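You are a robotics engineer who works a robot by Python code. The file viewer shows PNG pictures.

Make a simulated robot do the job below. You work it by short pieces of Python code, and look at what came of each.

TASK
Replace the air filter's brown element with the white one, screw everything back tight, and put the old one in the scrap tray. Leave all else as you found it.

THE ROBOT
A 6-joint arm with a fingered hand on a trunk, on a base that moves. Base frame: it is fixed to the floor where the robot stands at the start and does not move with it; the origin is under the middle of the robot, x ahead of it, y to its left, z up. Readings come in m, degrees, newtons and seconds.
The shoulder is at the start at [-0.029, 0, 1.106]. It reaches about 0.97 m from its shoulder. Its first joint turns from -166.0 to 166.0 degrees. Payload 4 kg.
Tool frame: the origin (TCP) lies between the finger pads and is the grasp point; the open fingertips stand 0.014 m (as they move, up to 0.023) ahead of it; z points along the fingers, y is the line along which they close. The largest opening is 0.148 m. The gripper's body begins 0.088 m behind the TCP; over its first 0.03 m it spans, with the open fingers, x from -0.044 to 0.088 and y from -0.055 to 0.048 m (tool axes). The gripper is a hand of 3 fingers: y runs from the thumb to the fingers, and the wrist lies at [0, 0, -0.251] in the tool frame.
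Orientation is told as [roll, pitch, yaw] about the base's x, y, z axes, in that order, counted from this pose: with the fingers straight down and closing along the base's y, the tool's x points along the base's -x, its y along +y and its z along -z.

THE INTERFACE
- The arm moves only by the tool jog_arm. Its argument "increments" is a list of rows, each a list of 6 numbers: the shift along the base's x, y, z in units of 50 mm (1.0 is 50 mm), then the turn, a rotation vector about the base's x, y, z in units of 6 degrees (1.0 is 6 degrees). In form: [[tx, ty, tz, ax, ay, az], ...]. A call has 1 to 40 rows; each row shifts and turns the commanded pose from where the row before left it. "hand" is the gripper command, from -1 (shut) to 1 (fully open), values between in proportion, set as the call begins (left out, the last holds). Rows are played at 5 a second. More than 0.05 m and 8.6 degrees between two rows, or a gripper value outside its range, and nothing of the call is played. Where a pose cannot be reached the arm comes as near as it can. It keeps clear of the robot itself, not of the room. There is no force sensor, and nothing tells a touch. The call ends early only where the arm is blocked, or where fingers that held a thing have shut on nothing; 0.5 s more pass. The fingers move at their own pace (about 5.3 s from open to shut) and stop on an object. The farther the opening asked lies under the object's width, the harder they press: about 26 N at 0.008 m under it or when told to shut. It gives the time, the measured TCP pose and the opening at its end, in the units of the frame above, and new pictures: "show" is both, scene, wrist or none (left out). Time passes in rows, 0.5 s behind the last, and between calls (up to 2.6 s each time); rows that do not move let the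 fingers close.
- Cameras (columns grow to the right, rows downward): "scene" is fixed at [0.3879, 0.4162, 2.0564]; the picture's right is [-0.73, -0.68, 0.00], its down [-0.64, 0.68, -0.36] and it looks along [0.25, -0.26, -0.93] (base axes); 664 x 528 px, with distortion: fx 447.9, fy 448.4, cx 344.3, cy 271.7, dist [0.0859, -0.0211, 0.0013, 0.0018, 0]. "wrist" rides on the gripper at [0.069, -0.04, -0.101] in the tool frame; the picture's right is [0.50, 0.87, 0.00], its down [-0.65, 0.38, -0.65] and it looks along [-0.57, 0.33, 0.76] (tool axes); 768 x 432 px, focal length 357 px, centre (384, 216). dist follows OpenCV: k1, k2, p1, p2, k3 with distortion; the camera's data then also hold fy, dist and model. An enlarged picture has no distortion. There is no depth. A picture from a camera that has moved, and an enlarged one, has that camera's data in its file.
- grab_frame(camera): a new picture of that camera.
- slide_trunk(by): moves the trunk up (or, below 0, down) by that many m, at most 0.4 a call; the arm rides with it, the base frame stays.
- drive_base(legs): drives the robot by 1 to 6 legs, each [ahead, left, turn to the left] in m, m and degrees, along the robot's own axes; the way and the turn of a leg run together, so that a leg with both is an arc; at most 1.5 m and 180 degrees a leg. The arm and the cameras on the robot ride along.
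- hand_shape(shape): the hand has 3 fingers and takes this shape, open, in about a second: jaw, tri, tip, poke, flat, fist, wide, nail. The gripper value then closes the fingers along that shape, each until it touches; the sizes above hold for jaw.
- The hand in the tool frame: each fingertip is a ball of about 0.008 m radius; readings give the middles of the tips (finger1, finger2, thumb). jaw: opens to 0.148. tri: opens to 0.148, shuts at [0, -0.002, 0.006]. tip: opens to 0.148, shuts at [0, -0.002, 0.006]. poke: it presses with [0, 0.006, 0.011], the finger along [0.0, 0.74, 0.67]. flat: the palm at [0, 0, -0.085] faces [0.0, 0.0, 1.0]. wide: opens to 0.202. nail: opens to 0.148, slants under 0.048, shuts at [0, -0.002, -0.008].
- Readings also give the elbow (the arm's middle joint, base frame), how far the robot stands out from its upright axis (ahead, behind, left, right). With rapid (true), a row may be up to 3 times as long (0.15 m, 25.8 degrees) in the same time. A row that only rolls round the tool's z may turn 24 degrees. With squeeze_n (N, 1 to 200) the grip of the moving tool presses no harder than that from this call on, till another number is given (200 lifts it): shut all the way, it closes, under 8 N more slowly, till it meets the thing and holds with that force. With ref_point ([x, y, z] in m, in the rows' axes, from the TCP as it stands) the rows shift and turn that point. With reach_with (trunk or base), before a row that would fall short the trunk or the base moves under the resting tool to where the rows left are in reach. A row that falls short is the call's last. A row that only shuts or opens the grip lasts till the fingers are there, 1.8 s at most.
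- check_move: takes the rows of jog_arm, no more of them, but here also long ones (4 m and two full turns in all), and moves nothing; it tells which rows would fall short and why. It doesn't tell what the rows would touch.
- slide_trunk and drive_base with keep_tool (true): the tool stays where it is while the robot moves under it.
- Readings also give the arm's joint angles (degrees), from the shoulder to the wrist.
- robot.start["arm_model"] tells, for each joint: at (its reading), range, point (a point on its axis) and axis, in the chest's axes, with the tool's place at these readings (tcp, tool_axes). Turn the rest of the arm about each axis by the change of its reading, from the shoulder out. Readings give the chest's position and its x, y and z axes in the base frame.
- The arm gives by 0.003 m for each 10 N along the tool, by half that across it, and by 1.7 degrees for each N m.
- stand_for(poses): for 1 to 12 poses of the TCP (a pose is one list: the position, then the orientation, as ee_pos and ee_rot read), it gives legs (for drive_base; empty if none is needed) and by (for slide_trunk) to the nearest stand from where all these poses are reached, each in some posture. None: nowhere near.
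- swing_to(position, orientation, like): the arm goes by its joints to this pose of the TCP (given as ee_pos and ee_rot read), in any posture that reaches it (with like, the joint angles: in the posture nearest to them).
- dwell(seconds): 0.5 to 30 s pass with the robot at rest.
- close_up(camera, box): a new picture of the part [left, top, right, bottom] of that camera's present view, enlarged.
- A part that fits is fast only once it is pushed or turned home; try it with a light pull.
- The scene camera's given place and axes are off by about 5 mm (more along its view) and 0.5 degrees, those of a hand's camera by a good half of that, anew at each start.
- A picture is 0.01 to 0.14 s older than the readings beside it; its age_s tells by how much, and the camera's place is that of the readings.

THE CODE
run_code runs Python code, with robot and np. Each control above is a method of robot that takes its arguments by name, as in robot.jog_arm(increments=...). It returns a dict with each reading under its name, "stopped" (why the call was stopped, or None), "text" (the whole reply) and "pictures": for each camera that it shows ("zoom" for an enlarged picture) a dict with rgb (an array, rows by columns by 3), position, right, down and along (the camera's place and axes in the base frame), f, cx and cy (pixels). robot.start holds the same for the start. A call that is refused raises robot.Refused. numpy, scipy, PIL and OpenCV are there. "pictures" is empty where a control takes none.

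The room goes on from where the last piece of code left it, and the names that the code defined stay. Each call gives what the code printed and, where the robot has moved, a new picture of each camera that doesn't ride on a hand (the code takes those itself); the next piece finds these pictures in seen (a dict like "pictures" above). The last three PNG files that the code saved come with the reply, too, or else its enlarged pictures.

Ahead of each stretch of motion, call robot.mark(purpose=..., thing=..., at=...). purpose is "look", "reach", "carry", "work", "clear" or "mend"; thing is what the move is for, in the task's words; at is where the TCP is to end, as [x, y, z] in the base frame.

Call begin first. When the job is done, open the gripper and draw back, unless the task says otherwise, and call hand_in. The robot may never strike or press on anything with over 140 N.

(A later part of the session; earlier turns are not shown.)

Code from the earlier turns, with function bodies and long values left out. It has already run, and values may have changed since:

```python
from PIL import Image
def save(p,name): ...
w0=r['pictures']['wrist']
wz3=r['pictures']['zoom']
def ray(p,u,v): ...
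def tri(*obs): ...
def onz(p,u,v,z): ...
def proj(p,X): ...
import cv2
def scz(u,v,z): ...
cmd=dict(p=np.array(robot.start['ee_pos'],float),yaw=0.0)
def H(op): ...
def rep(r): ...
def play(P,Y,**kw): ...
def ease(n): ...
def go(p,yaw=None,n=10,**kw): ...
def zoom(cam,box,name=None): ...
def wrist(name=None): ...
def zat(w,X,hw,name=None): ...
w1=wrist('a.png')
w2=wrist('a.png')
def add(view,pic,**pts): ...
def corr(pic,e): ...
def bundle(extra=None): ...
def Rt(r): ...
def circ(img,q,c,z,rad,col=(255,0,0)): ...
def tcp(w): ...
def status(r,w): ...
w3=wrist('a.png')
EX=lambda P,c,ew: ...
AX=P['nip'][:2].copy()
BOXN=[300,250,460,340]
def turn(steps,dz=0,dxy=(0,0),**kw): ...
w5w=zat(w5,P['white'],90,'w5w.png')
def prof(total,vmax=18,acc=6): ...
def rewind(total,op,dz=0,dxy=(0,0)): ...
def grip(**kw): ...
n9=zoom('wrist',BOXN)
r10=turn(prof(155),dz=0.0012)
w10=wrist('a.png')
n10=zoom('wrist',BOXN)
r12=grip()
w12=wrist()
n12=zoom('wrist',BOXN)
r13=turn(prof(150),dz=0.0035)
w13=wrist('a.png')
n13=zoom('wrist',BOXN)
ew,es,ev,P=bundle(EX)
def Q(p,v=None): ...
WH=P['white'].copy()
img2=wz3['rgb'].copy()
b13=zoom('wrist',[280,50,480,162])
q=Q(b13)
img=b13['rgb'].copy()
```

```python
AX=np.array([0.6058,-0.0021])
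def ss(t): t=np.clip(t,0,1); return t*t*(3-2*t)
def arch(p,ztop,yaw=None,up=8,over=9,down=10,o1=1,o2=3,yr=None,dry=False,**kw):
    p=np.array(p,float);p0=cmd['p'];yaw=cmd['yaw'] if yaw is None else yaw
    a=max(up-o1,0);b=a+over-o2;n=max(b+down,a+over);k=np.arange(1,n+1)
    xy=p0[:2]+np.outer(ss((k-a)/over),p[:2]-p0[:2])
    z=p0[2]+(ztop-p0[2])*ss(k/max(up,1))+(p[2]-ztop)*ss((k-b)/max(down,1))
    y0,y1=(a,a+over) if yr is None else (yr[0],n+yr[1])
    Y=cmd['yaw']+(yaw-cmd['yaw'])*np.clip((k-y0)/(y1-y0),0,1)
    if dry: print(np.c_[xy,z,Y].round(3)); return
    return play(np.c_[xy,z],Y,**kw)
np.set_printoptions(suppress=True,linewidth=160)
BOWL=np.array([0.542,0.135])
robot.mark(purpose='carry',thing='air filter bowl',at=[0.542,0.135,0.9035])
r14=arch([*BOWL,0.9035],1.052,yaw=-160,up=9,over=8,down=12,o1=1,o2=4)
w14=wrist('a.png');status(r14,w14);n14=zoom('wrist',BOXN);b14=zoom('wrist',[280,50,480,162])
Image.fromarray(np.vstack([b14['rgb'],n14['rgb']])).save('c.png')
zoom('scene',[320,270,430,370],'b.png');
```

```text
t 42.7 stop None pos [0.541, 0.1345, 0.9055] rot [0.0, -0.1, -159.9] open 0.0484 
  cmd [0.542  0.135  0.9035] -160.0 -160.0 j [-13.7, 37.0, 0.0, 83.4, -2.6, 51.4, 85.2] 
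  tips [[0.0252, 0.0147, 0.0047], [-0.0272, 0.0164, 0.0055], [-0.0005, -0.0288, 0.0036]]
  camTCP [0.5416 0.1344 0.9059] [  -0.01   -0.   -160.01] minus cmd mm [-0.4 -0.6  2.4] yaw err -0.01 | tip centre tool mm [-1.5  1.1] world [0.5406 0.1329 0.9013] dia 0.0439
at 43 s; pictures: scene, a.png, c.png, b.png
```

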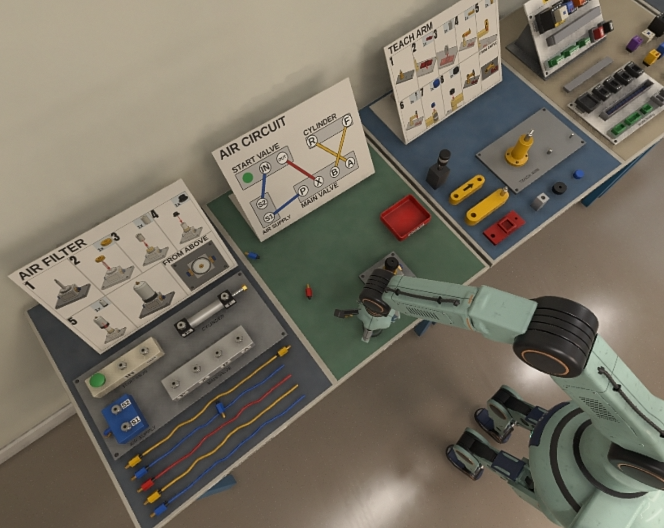

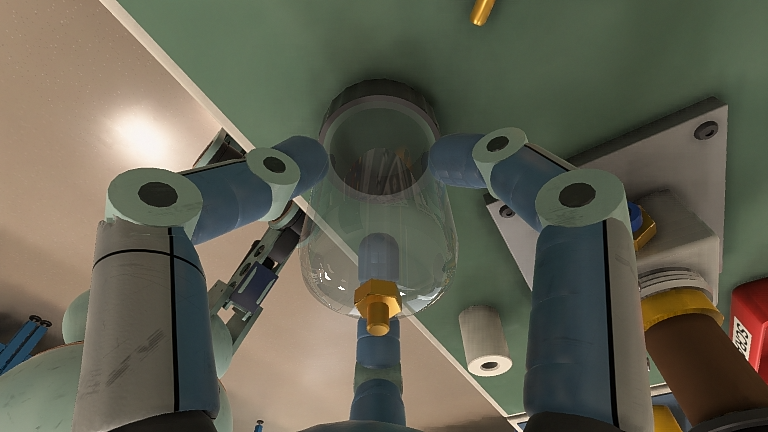

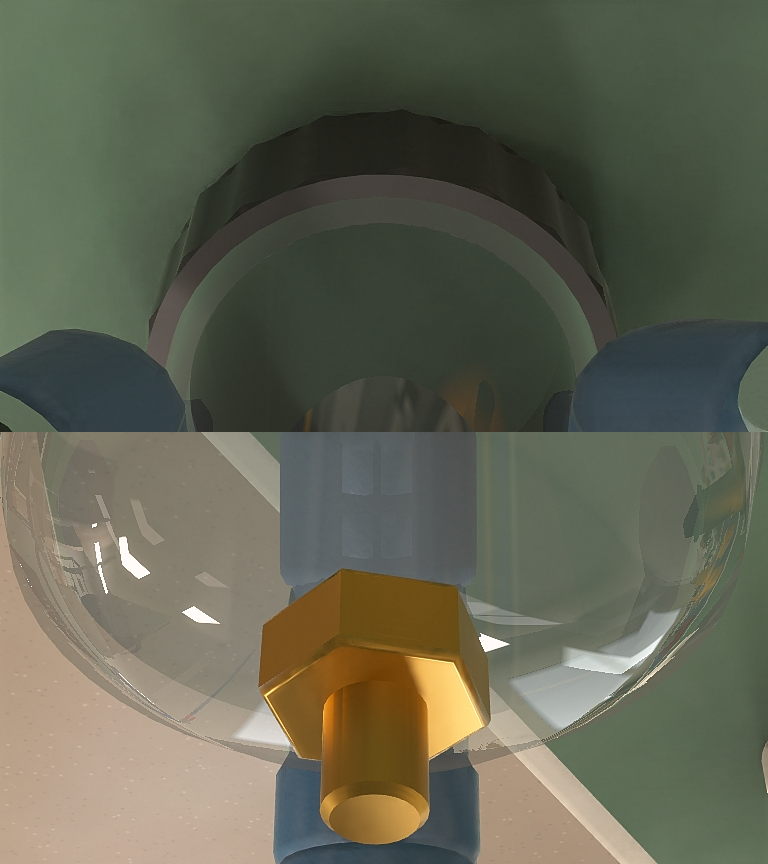

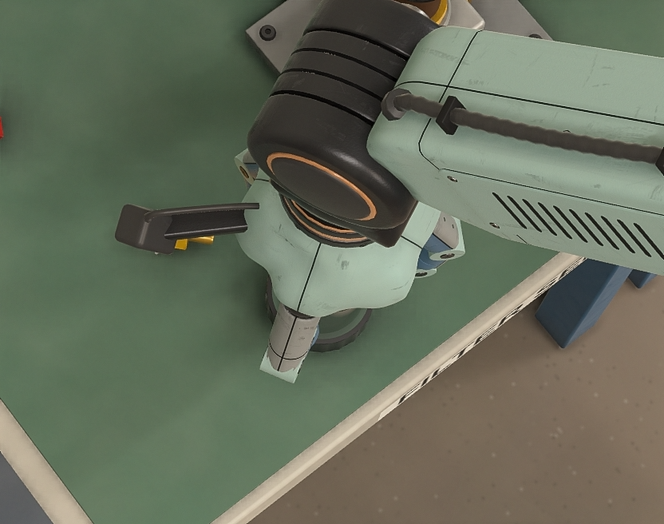

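```python
robot.mark(purpose='clear',thing='air filter bowl',at=[0.542,0.135,0.9035])
r15=play([cmd['p']],[cmd['yaw']],hand=H(0.068))
w15=wrist();status(r15,w15);n15=zoom('wrist',BOXN)
robot.mark(purpose='reach',thing='black retaining nut',at=[AX[0],AX[1],0.977])
r16=arch([0.6051,-0.0017,0.978],1.015,yaw=-257,up=8,over=8,down=6,o1=2,o2=2,yr=(3,-2))
w16=wrist('a.png');status(r16,w16);z16=zoom('wrist',[220,90,540,270],'b.png');save(n15,'c.png')
```

```text
t 43.8 stop None pos [0.5402, 0.1349, 0.9045] rot [0.0, -0.1, -159.9] open 0.0681 
  cmd [0.542  0.135  0.9035] -160.0 -160.0 j [-13.6, 37.1, 0.0, 83.4, -2.5, 51.3, 85.1] 
  tips [[0.0373, 0.021, 0.0055], [-0.0355, 0.0207, 0.0052], [0.0002, -0.0421, 0.0058]]
  camTCP [0.5419 0.1353 0.9045] [   0.01   -0.04 -160.04] minus cmd mm [-0.1  0.3  1. ] yaw err -0.04 | tip centre tool mm [ 1.  -0.1] world [0.5428 0.1357 0.899 ] dia 0.068
t 47.7 stop None pos [0.6048, -0.0028, 0.9802] rot [-0.1, 0.1, 103.2] open 0.0684 
  cmd [ 0.6051 -0.0017  0.978 ] -257.0 103.0 j [0.3, 38.9, 0.0, 65.7, 0.1, 66.8, 166.4] 
  tips [[0.0373, 0.021, 0.0055], [-0.0355, 0.0207, 0.0052], [0.0002, -0.0421, 0.0058]]
  camTCP [ 0.6065 -0.002   0.9791] [ -0.16   0.08 103.2 ] minus cmd mm [ 1.4 -0.3  1.1] yaw err 0.2 | tip centre tool mm [ 1.  -0.1] world [ 0.6069 -0.003   0.9736] dia 0.068
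at 48 s; pictures: scene, a.png, b.png, c.png
```

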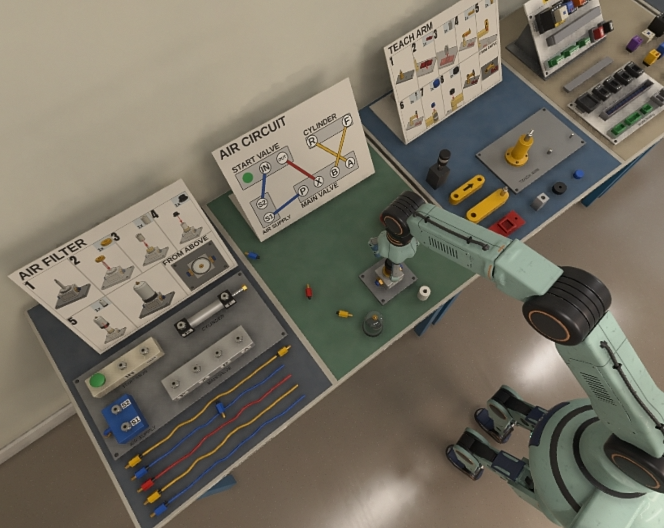

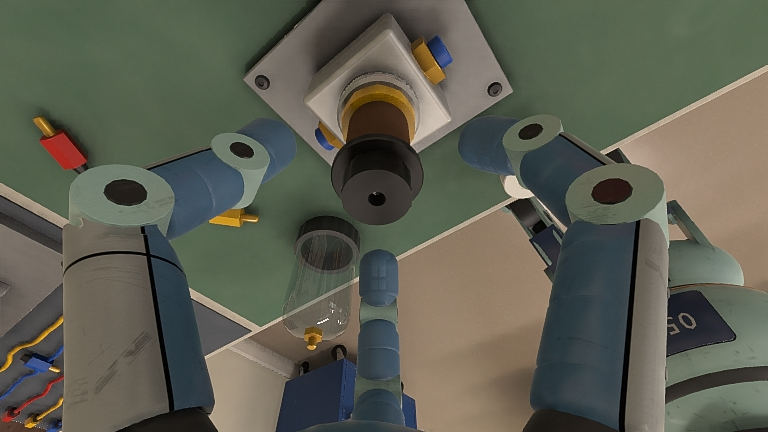

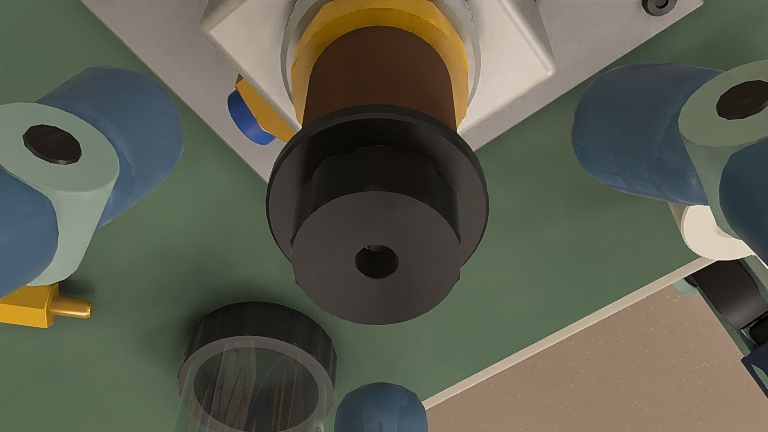

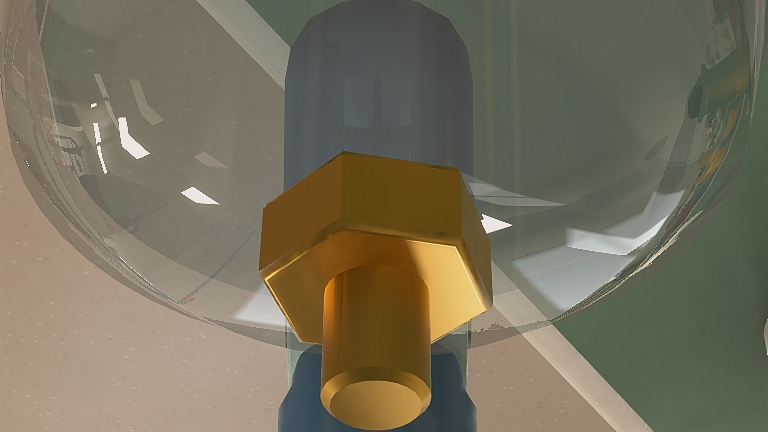

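```python
def sph(img,q,X,rad,col=(0,255,0)):
    d=X-q['position'];L=np.linalg.norm(d);d/=L;a=np.cross(d,[0,0,1]);a/=np.linalg.norm(a);b=np.cross(d,a)
    t=np.linspace(0,2*np.pi,60);Y=X+rad*(np.outer(np.cos(t),a)+np.outer(np.sin(t),b))
    cv2.polylines(img,[(proj(q,Y)*16).astype(np.int32)],True,col,1,cv2.LINE_AA,4)
def bright(a,g=0.55): return (255*(a/255.)**g).astype(np.uint8)
z16b=zoom('wrist',[200,100,560,302])
q=Q(z16b);img=bright(z16b['rgb']);p,R=tcp(w16)
for t in r16['fingertips']: sph(img,q,p+R@np.r_[t[:2],0.0058],0.008)
print('nut top', [ (z,onz(Q(z16),377,261,z)) for z in (0.973,0.9745,0.976)])
c=onz(Q(z16),377,261,0.9745)
for z,rad in [(0.9745,0.0135),(0.962,0.0135),(0.9618,0.019),(0.9583,0.019)]: circ(img,q,c,z,rad)
Image.fromarray(img).resize((1536,864)).save('a.png')
k=zoom('wrist',[310,125,450,230]);Image.fromarray(bright(k['rgb'])).save('b.png')
k2=zoom('scene',[362,245,422,295]);Image.fromarray(bright(k2['rgb'],0.7)).save('c.png')
```

```text
nut top [(0.973, array([ 0.6061, -0.0018,  0.973 ])), (0.9745, array([ 0.6068, -0.0027,  0.9745])), (0.976, array([ 0.6076, -0.0036,  0.976 ]))]
at 48 s; pictures: a.png, b.png, c.png
```

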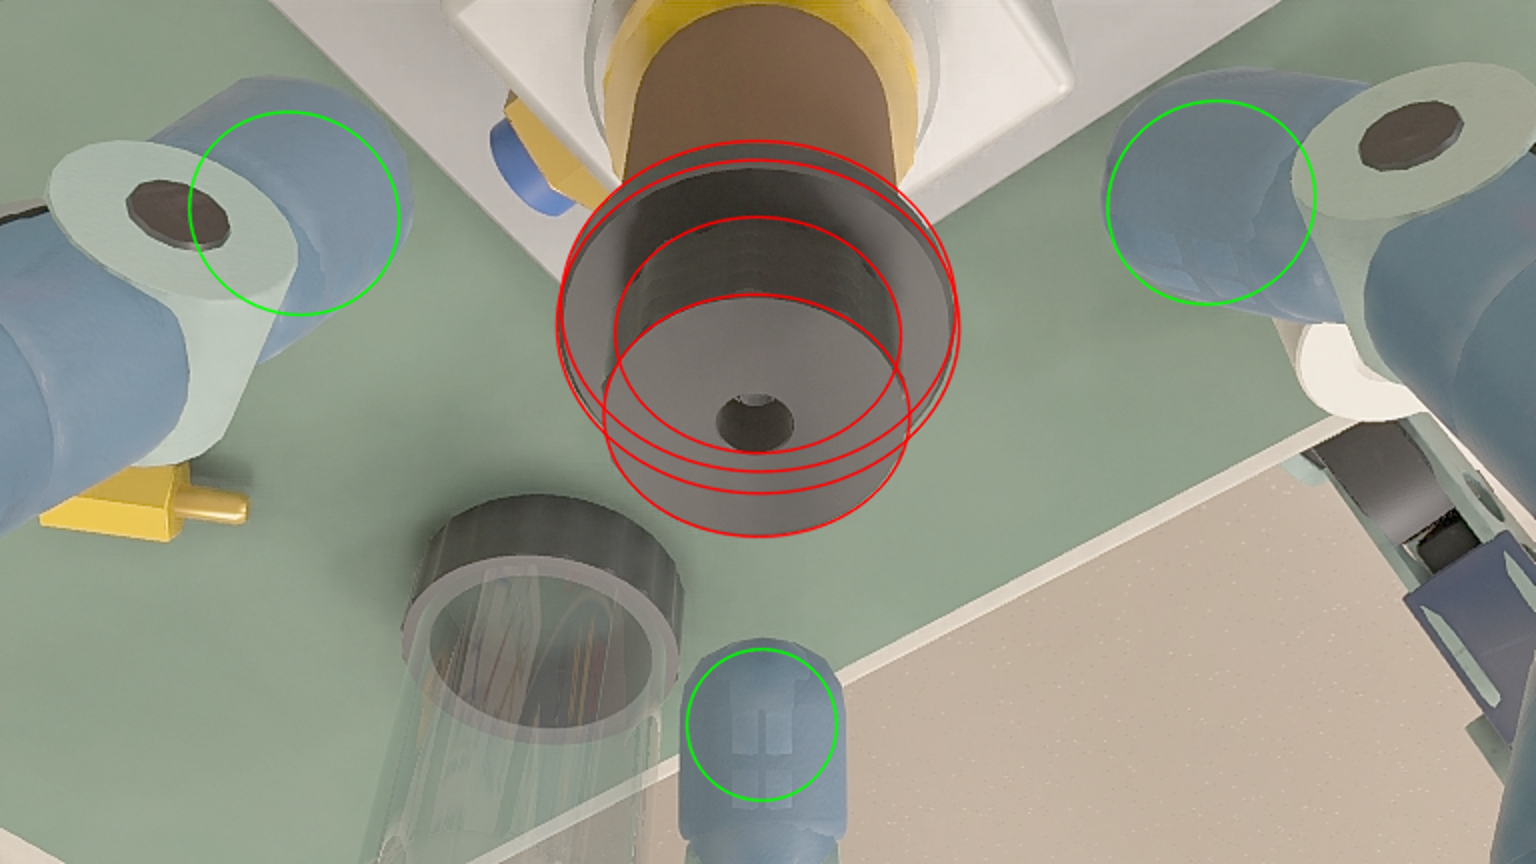

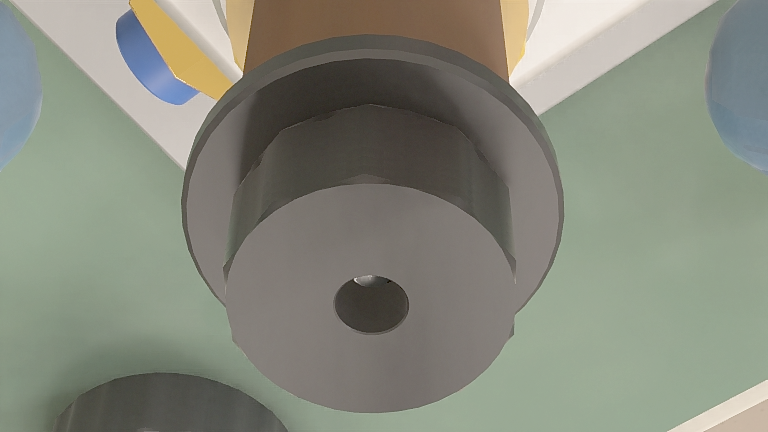

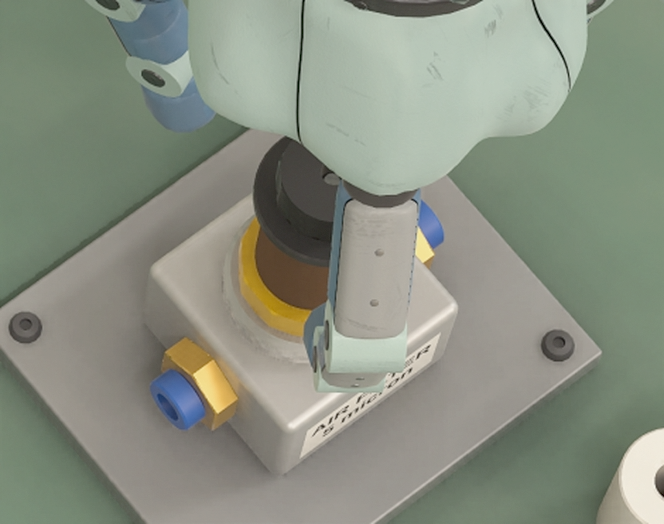

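```python
BOXK=[300,120,460,240]
tgt=np.array([0.6051,-0.0017,0.975])
r17=play([tgt]*8,[cmd['yaw']]*8,hand=-1)
w17=wrist('a.png');status(r17,w17);k17=zoom('wrist',BOXK);Image.fromarray(bright(k17['rgb'])).save('b.png')
```

```text
t 49.8 stop None pos [0.6073, -0.0022, 0.9762] rot [-0.2, 0.0, 103.3] open 0.0297 
  cmd [ 0.6051 -0.0017  0.975 ] -257.0 103.0 j [0.3, 39.1, 0.0, 65.8, 0.1, 66.4, 166.4] 
  tips [[0.0165, 0.0109, 0.0027], [-0.0178, 0.0107, 0.0032], [0.0003, -0.0187, 0.0055]]
  camTCP [ 0.6078 -0.0018  0.9778] [ -0.3   -0.03 103.33] minus cmd mm [ 2.7 -0.1  2.8] yaw err 0.33 | tip centre tool mm [-0.6  1. ] world [ 0.6067 -0.0014  0.974 ] dia 0.0235
at 50 s; pictures: scene, a.png, b.png
```

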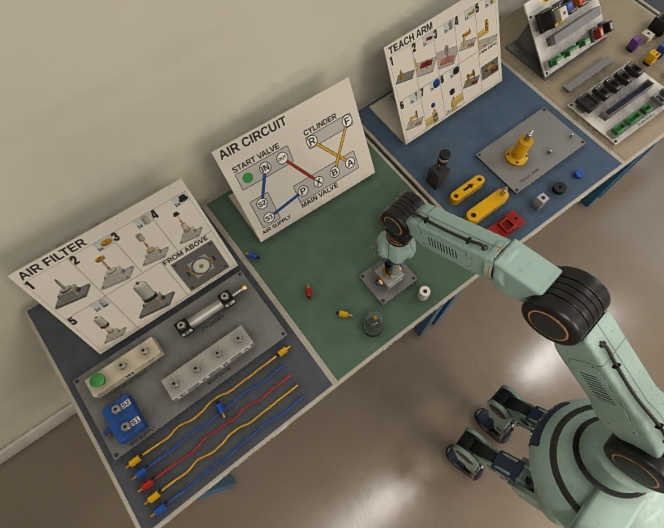

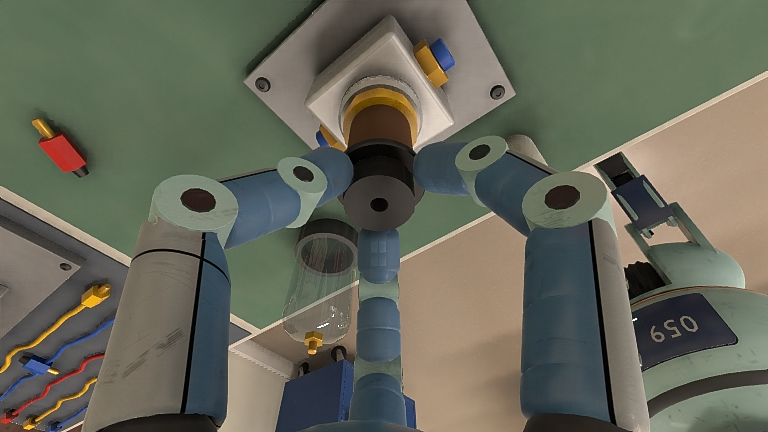

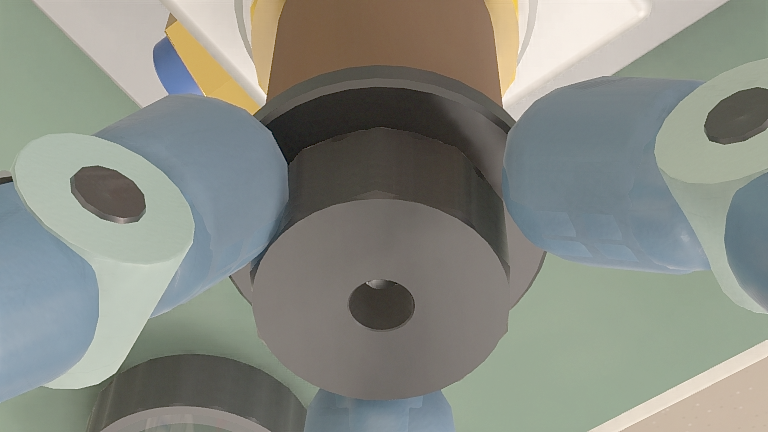

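```python
BOXK=[290,65,470,240]
def kz(): 
    return zoom('wrist',BOXK)
def pair(a,b,name='b.png',g=0.6): Image.fromarray(bright(np.hstack([a['rgb'][:,170:600],b['rgb'][:,170:600]]),g)).resize((1720,864),Image.LANCZOS).save(name)
k17=kz()
robot.mark(purpose='work',thing='black retaining nut',at=[AX[0],AX[1],0.978])
r18=turn([3,6]+prof(161),dz=0.001)
w18=wrist('a.png');status(r18,w18);k18=kz();pair(k17,k18)
```

```text
t 52.8 stop None pos [0.6033, -0.0028, 0.9767] rot [0.0, -0.4, -86.8] open 0.0298 
  cmd [ 0.6051 -0.0017  0.976 ] -87.0 -87.0 j [0.1, 39.1, 0.0, 65.9, -0.4, 66.6, -3.2] 
  tips [[0.0162, 0.0094, 0.0026], [-0.0182, 0.0106, 0.0039], [0.0001, -0.0172, 0.0048]]
  camTCP [ 0.6052 -0.0026  0.9779] [ -0.11  -0.34 -86.8 ] minus cmd mm [ 0.1 -0.9  1.9] yaw err 0.2 | tip centre tool mm [-1.3  1.8] world [ 0.6071 -0.0038  0.9742] dia 0.0221
at 53 s; pictures: scene, a.png, b.png
```

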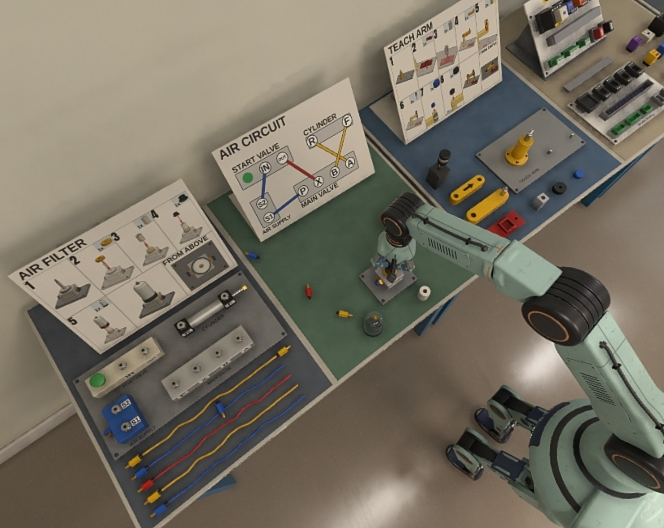

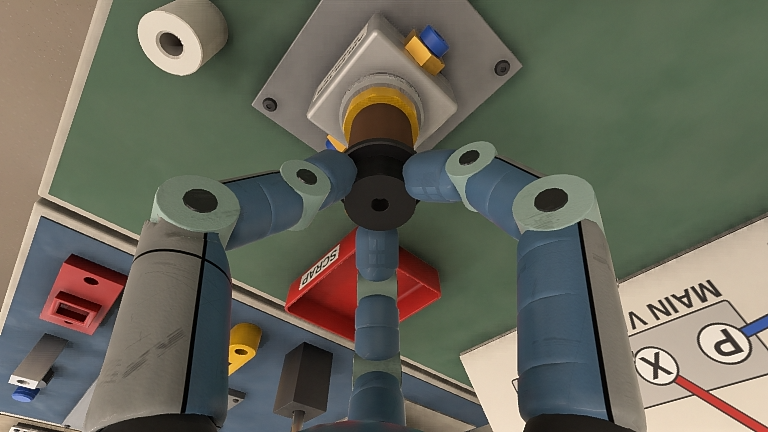

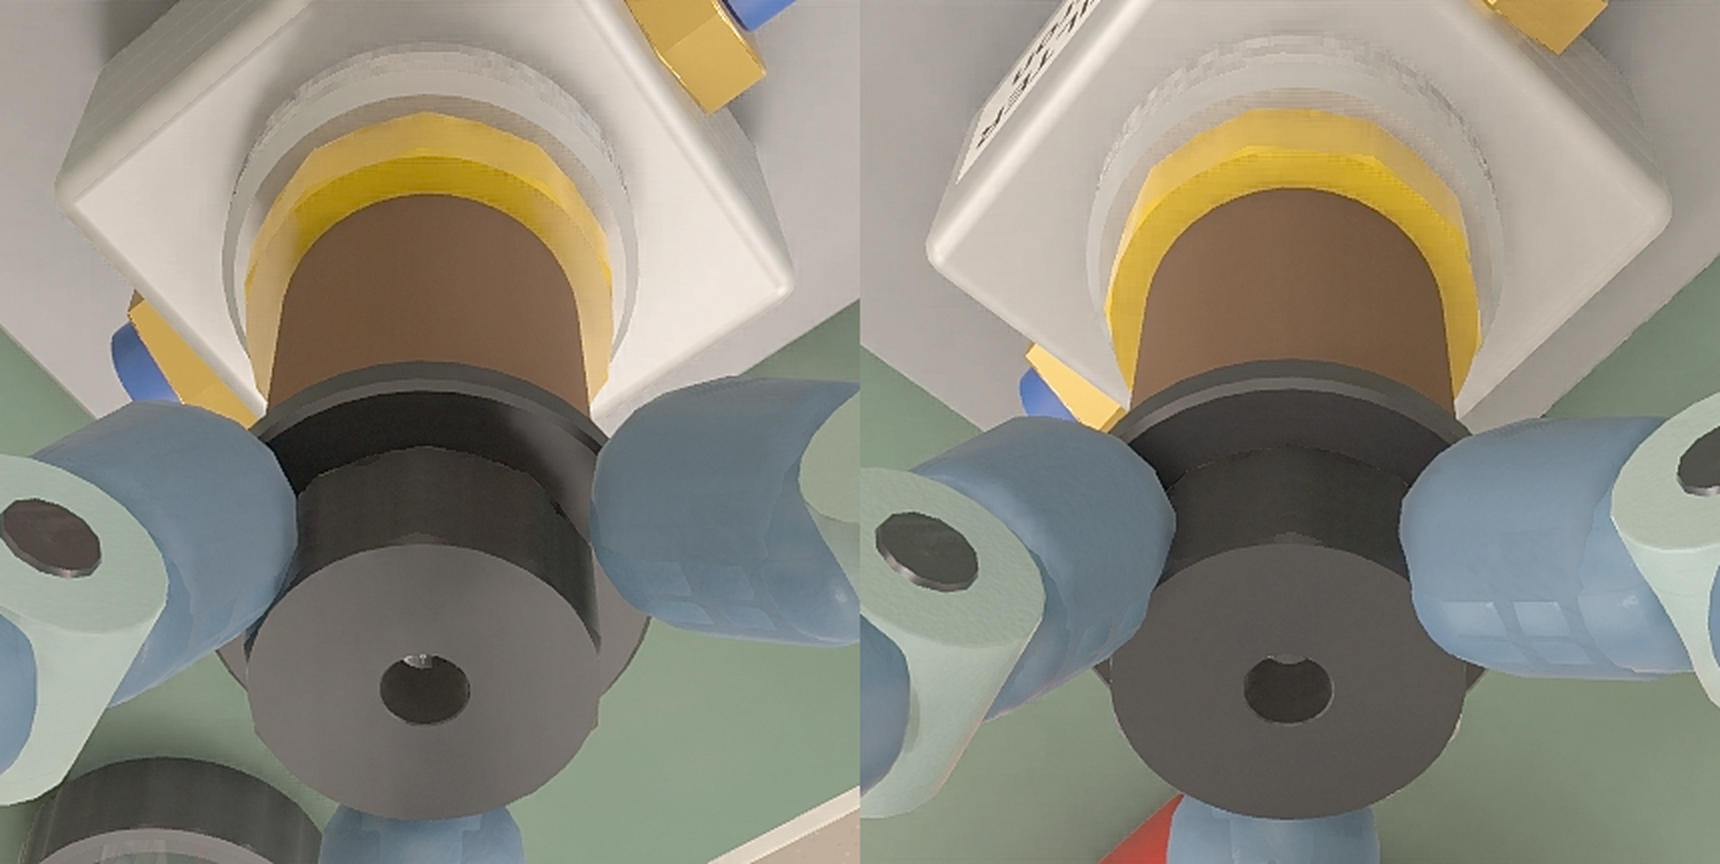

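```python
def overlay_tool(w,r,pic,circs,name='b.png',cen=(0,0),rad=0.009):
    q=Q(pic);img=bright(pic['rgb']);p,R=tcp(w)
    for t in r['fingertips']: sph(img,q,p+R@np.array(t),rad)
    a=np.linspace(0,2*np.pi,90)
    for z,rr in circs:
        X=p+(R@np.array([cen[0]+rr*np.cos(a),cen[1]+rr*np.sin(a),np.full(90,z)])).T
        cv2.polylines(img,[(proj(q,X)*16).astype(np.int32)],True,(255,0,0),1,cv2.LINE_AA,4)
    Image.fromarray(img).resize((1536,864),Image.LANCZOS).save(name)
def intool(w,pic,u,v,zt):
    p,R=tcp(w);o,d=ray(Q(pic),u,v);o=R.T@(o-p);d=R.T@d
    return (o+d*(zt-o[2])/d[2]).round(4)
for zt in (0.001,0.002,0.003): print(intool(w18,k18,170+(1289-860)/2,689/2,zt))
zz=zoom('wrist',[250,125,510,271])
c=intool(w18,k18,170+(1289-860)/2,689/2,0.0015)
overlay_tool(w18,r18,zz,[(0.0015,0.0135),(0.0145,0.0135),(0.0145,0.019),(0.0175,0.019)],cen=c[:2])
k2=zoom('scene',[362,245,422,295]);Image.fromarray(bright(k2['rgb'],0.7)).save('c.png')
```

```text
[0.0014 0.0008 0.001 ]
[0.0007 0.0012 0.002 ]
[-0.      0.0016  0.003 ]
at 53 s; pictures: b.png, c.png
```

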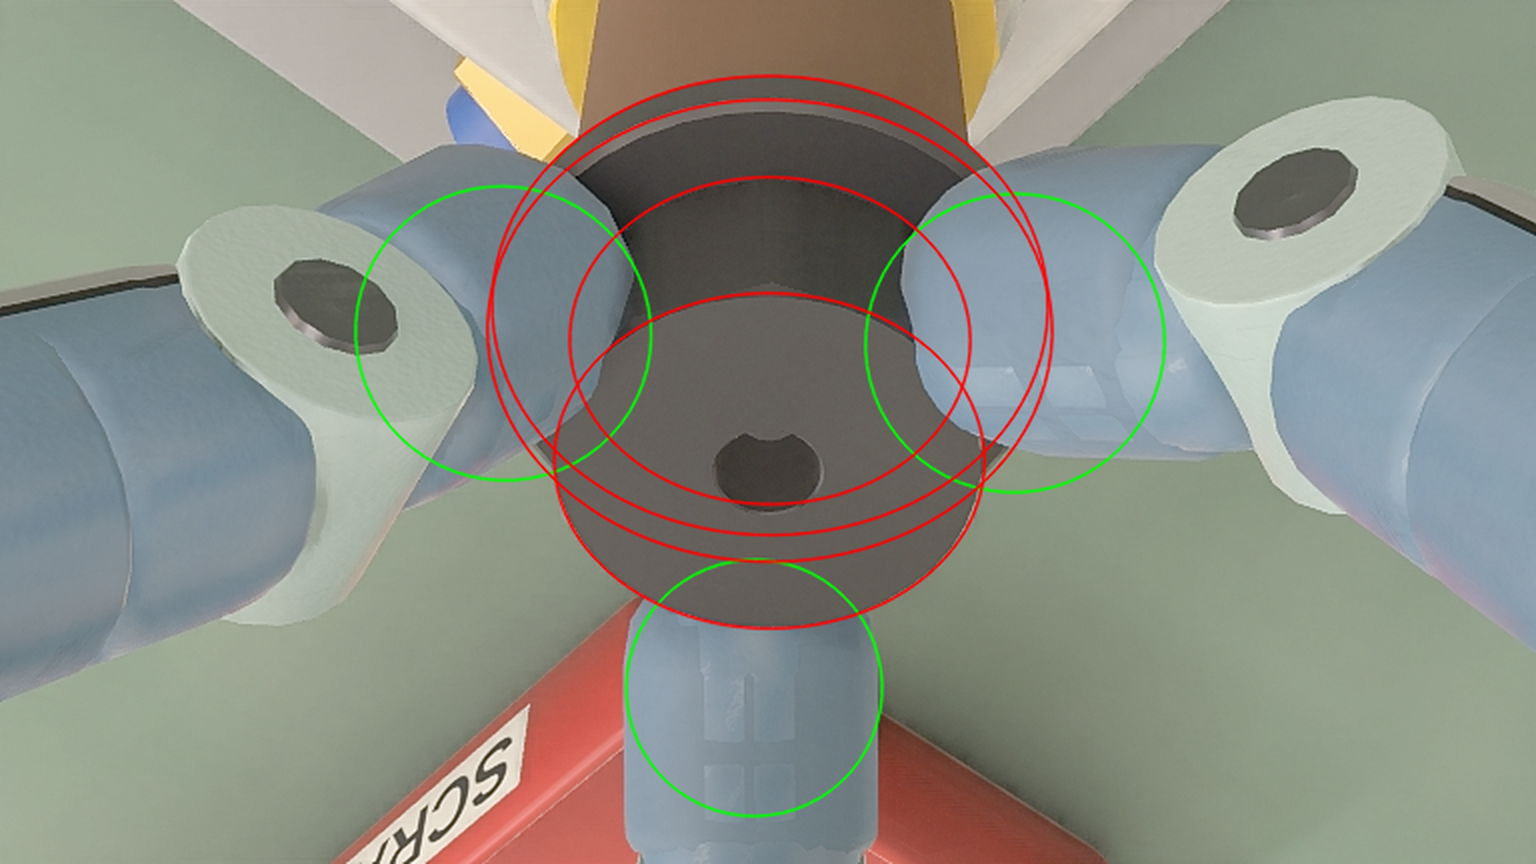

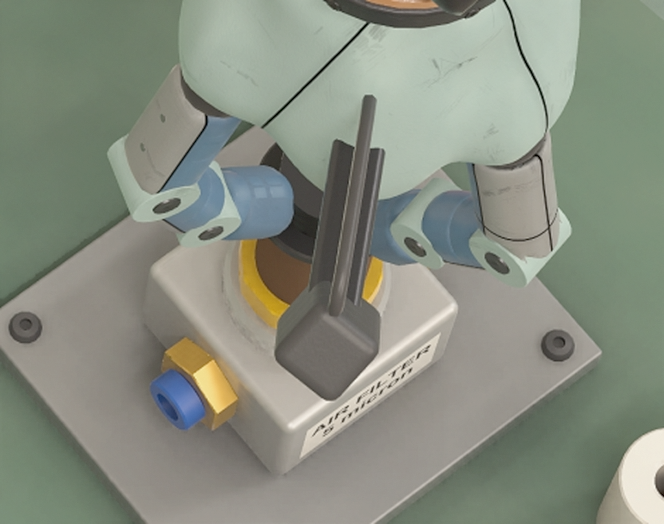

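```python
r19=turn(prof(166),dz=0.0008)
w19=wrist('a.png');status(r19,w19);k19=kz();pair(k18,k19)
```

```text
t 55.6 stop None pos [0.6064, -0.0026, 0.9777] rot [-0.1, 0.1, 79.1] open 0.0297 
  cmd [ 0.6051 -0.0017  0.9768] 79.0 79.0 j [0.2, 39.2, 0.0, 65.6, -0.1, 66.6, -169.2] 
  tips [[0.0164, 0.0103, 0.0032], [-0.016, 0.0099, 0.0035], [0.0001, -0.0172, 0.0048]]
  camTCP [ 0.6055 -0.0009  0.977 ] [-0.14  0.17 79.08] minus cmd mm [0.4 0.8 0.2] yaw err 0.08 | tip centre tool mm [0.3 1.3] world [ 0.6042 -0.001   0.9732] dia 0.0209
at 56 s; pictures: scene, a.png, b.png
```

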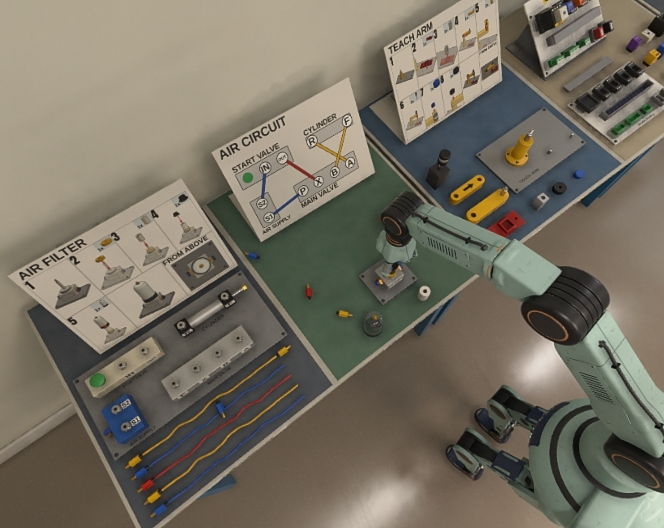

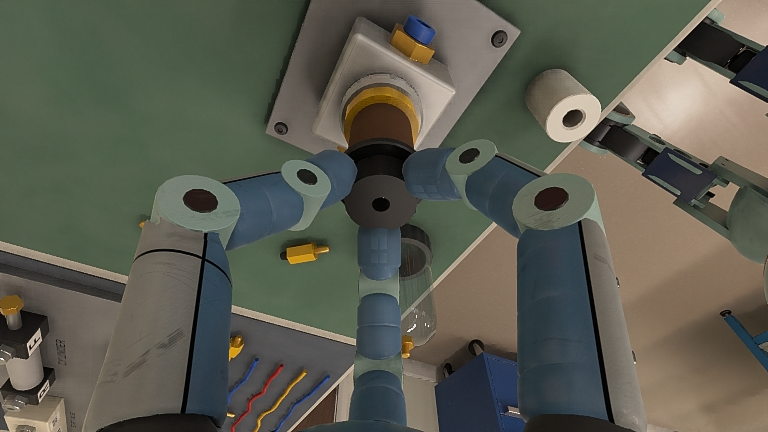

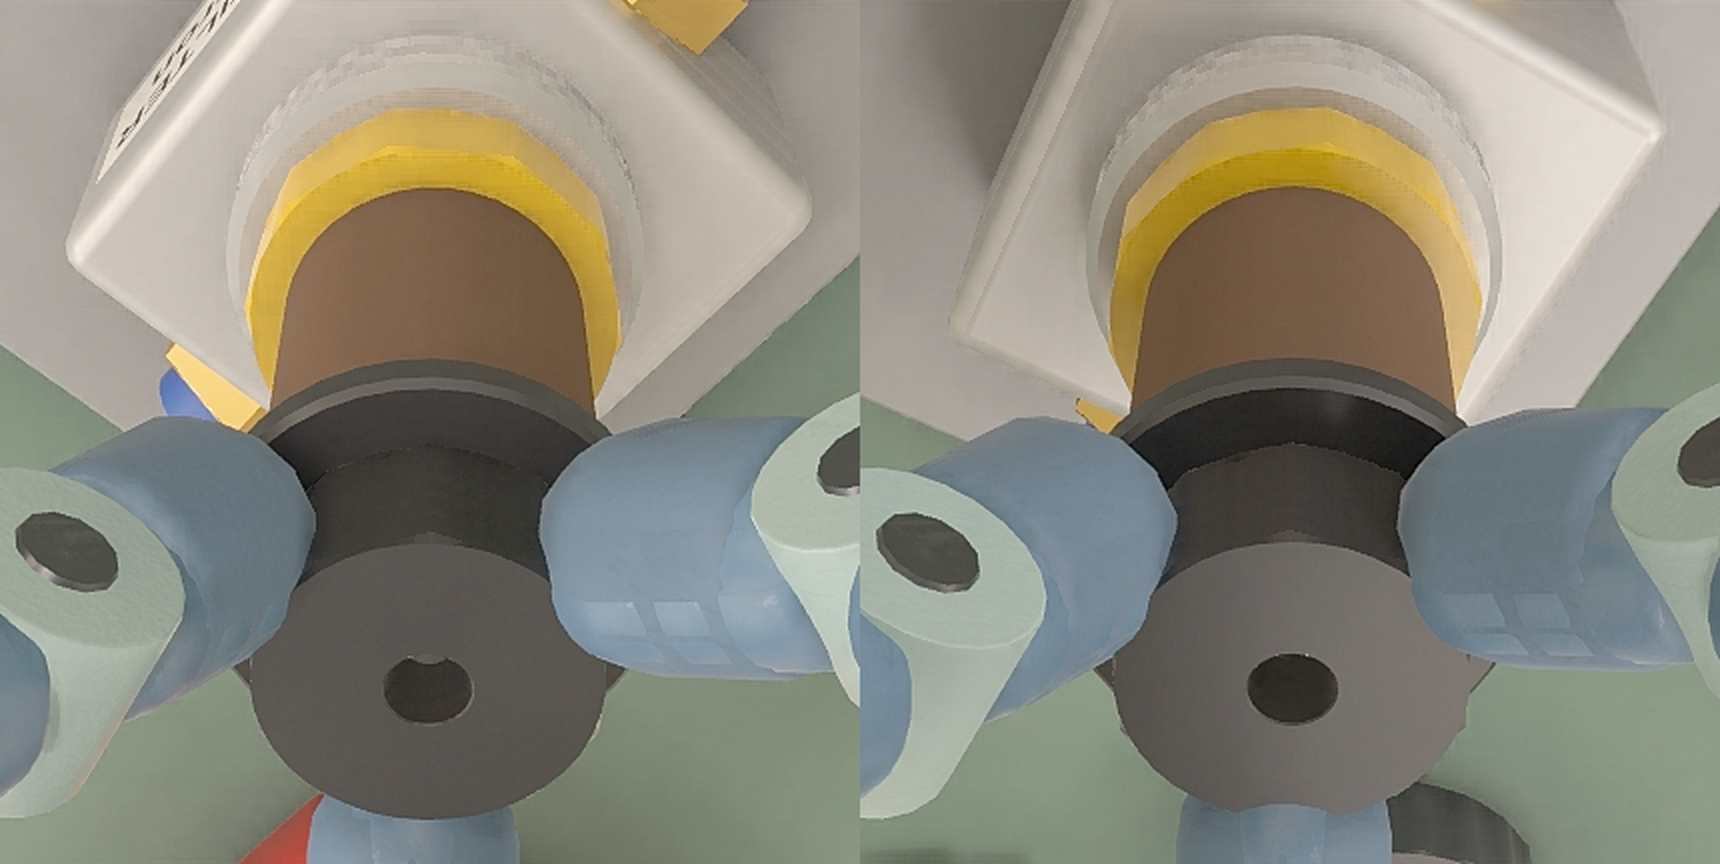

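```python
robot.mark(purpose='reach',thing='black retaining nut',at=[AX[0],AX[1],0.976])
r20=rewind(-337,0.050,dz=-0.001)
w20=wrist();status(r20,w20);k20=kz()
r21=grip(squeeze_n=14)
w21=wrist('a.png');status(r21,w21);k21=kz();pair(k20,k21)
```

```text
t 60.2 stop None pos [0.6048, -0.0028, 0.9758] rot [-0.4, 0.1, 101.8] open 0.0494 
  cmd [ 0.6051 -0.0017  0.9758] -258.0 102.0 j [0.2, 38.9, 0.0, 66.4, 0.0, 65.8, 168.0] 
  tips [[0.0284, 0.016, 0.006], [-0.0282, 0.0163, 0.0061], [0.0005, -0.0329, 0.0059]]
  camTCP [ 0.6052 -0.0016  0.9756] [ -0.42   0.1  101.78] minus cmd mm [ 0.1  0.1 -0.2] yaw err -0.22 | tip centre tool mm [ 0.  -0.2] world [ 0.6055 -0.0016  0.9696] dia 0.0494
t 61.7 stop None pos [0.6042, -0.0024, 0.9762] rot [-0.2, 0.1, 102.0] open 0.0305 
  cmd [ 0.6051 -0.0017  0.9758] -258.0 102.0 j [0.2, 38.9, 0.0, 66.3, 0.0, 66.0, 167.7] 
  tips [[0.0177, 0.0097, 0.0049], [-0.0179, 0.0096, 0.0045], [-0.0004, -0.02, 0.0052]]
  camTCP [ 0.6043 -0.0027  0.9773] [ -0.26  -0.   102.04] minus cmd mm [-0.8 -1.   1.5] yaw err 0.04 | tip centre tool mm [-0.1  0.2] world [ 0.6042 -0.0027  0.9725] dia 0.0243
at 62 s; pictures: scene, a.png, b.png
```

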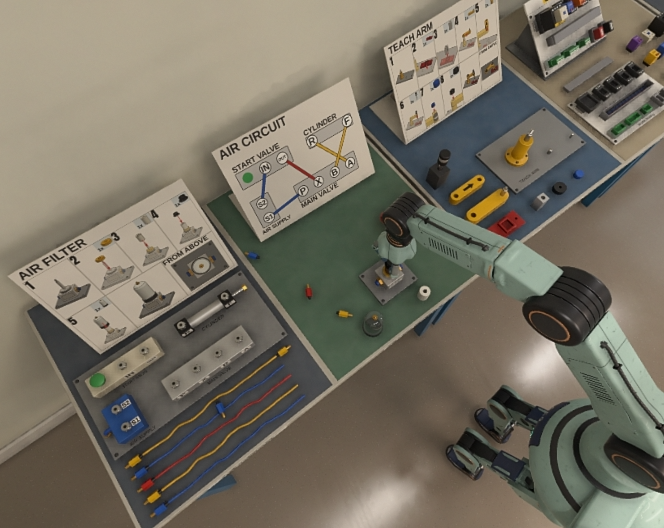

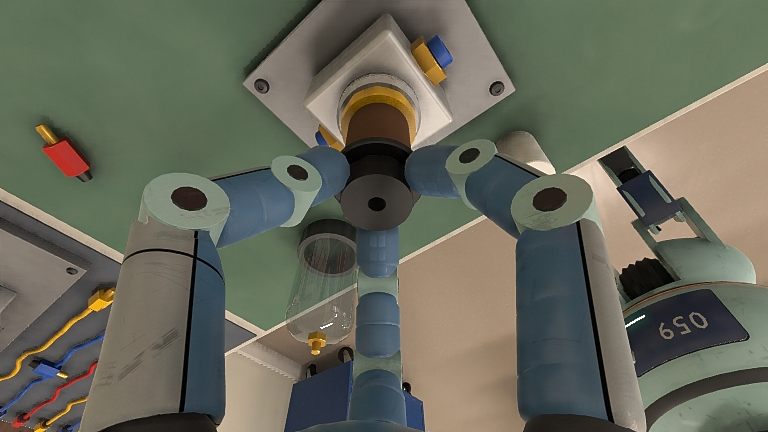

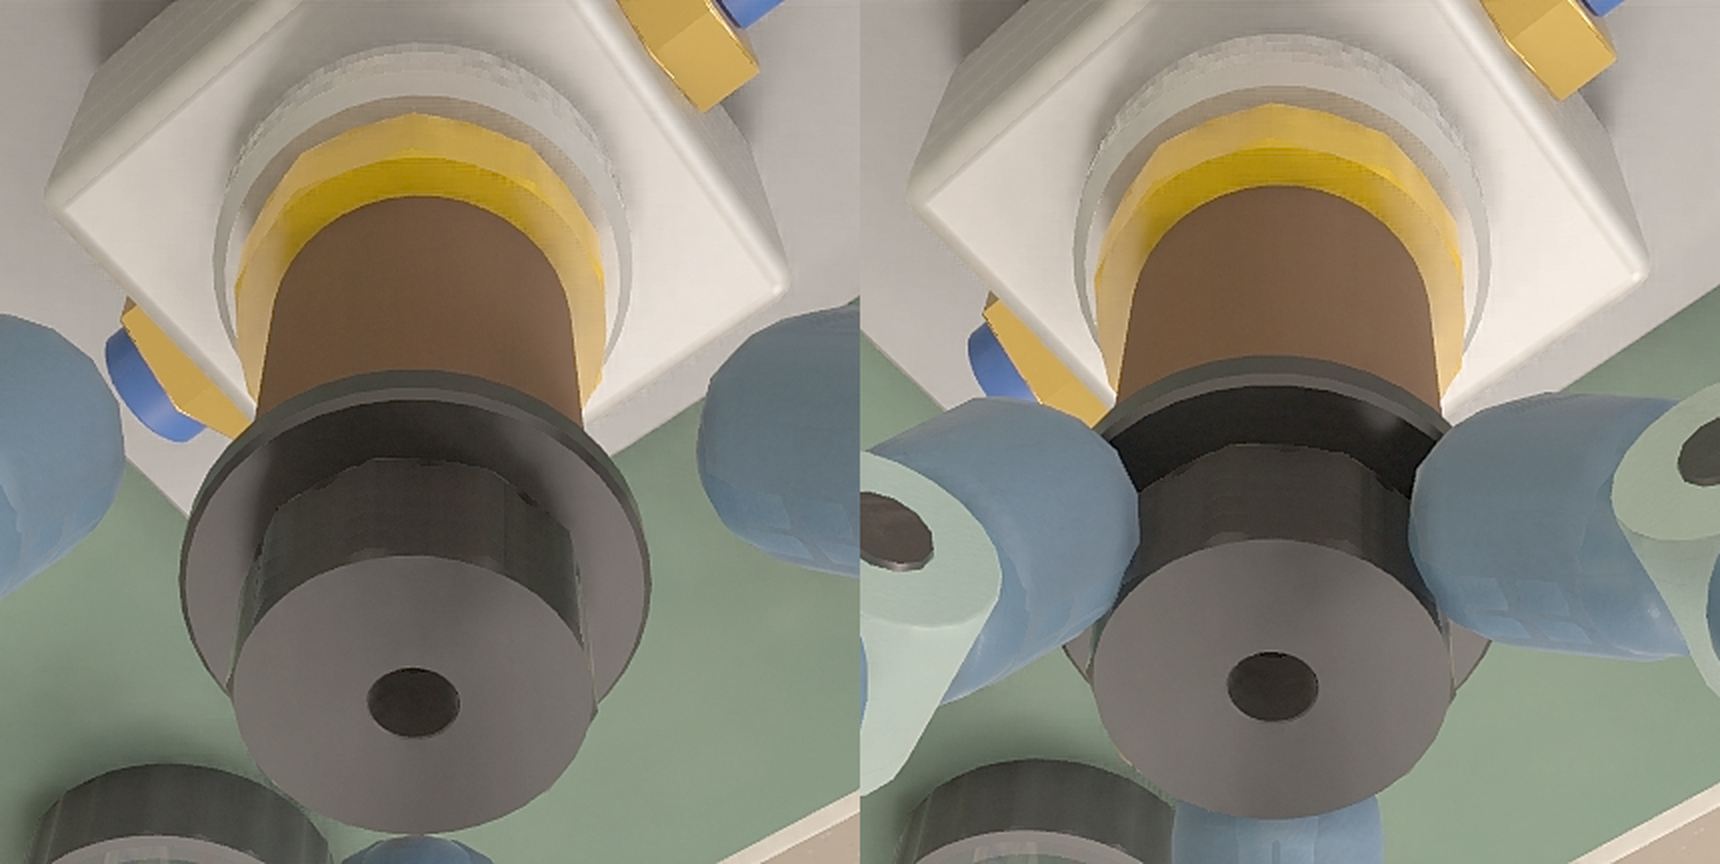

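```python
robot.mark(purpose='work',thing='black retaining nut',at=[AX[0],AX[1],0.980])
r22=turn(prof(337,20),dz=0.0043)
w22=wrist('a.png');status(r22,w22);k22=kz();pair(k21,k22)
```

```text
t 66.1 stop None pos [0.6056, -0.0025, 0.9786] rot [0.5, -0.3, 79.2] open 0.0264 
  cmd [ 0.6051 -0.0017  0.9801] 79.0 79.0 j [0.4, 39.2, 0.0, 65.3, 0.4, 67.3, -169.8] 
  tips [[0.0172, 0.0112, 0.0053], [-0.0168, 0.0087, 0.0058], [-0.0009, -0.019, 0.0051]]
  camTCP [ 0.6057 -0.0026  0.9799] [ 0.3  -0.22 79.22] minus cmd mm [ 0.6 -0.9 -0.2] yaw err 0.22 | tip centre tool mm [0.9 0.4] world [ 0.605  -0.0033  0.9745] dia 0.0231
at 66 s; pictures: scene, a.png, b.png
```

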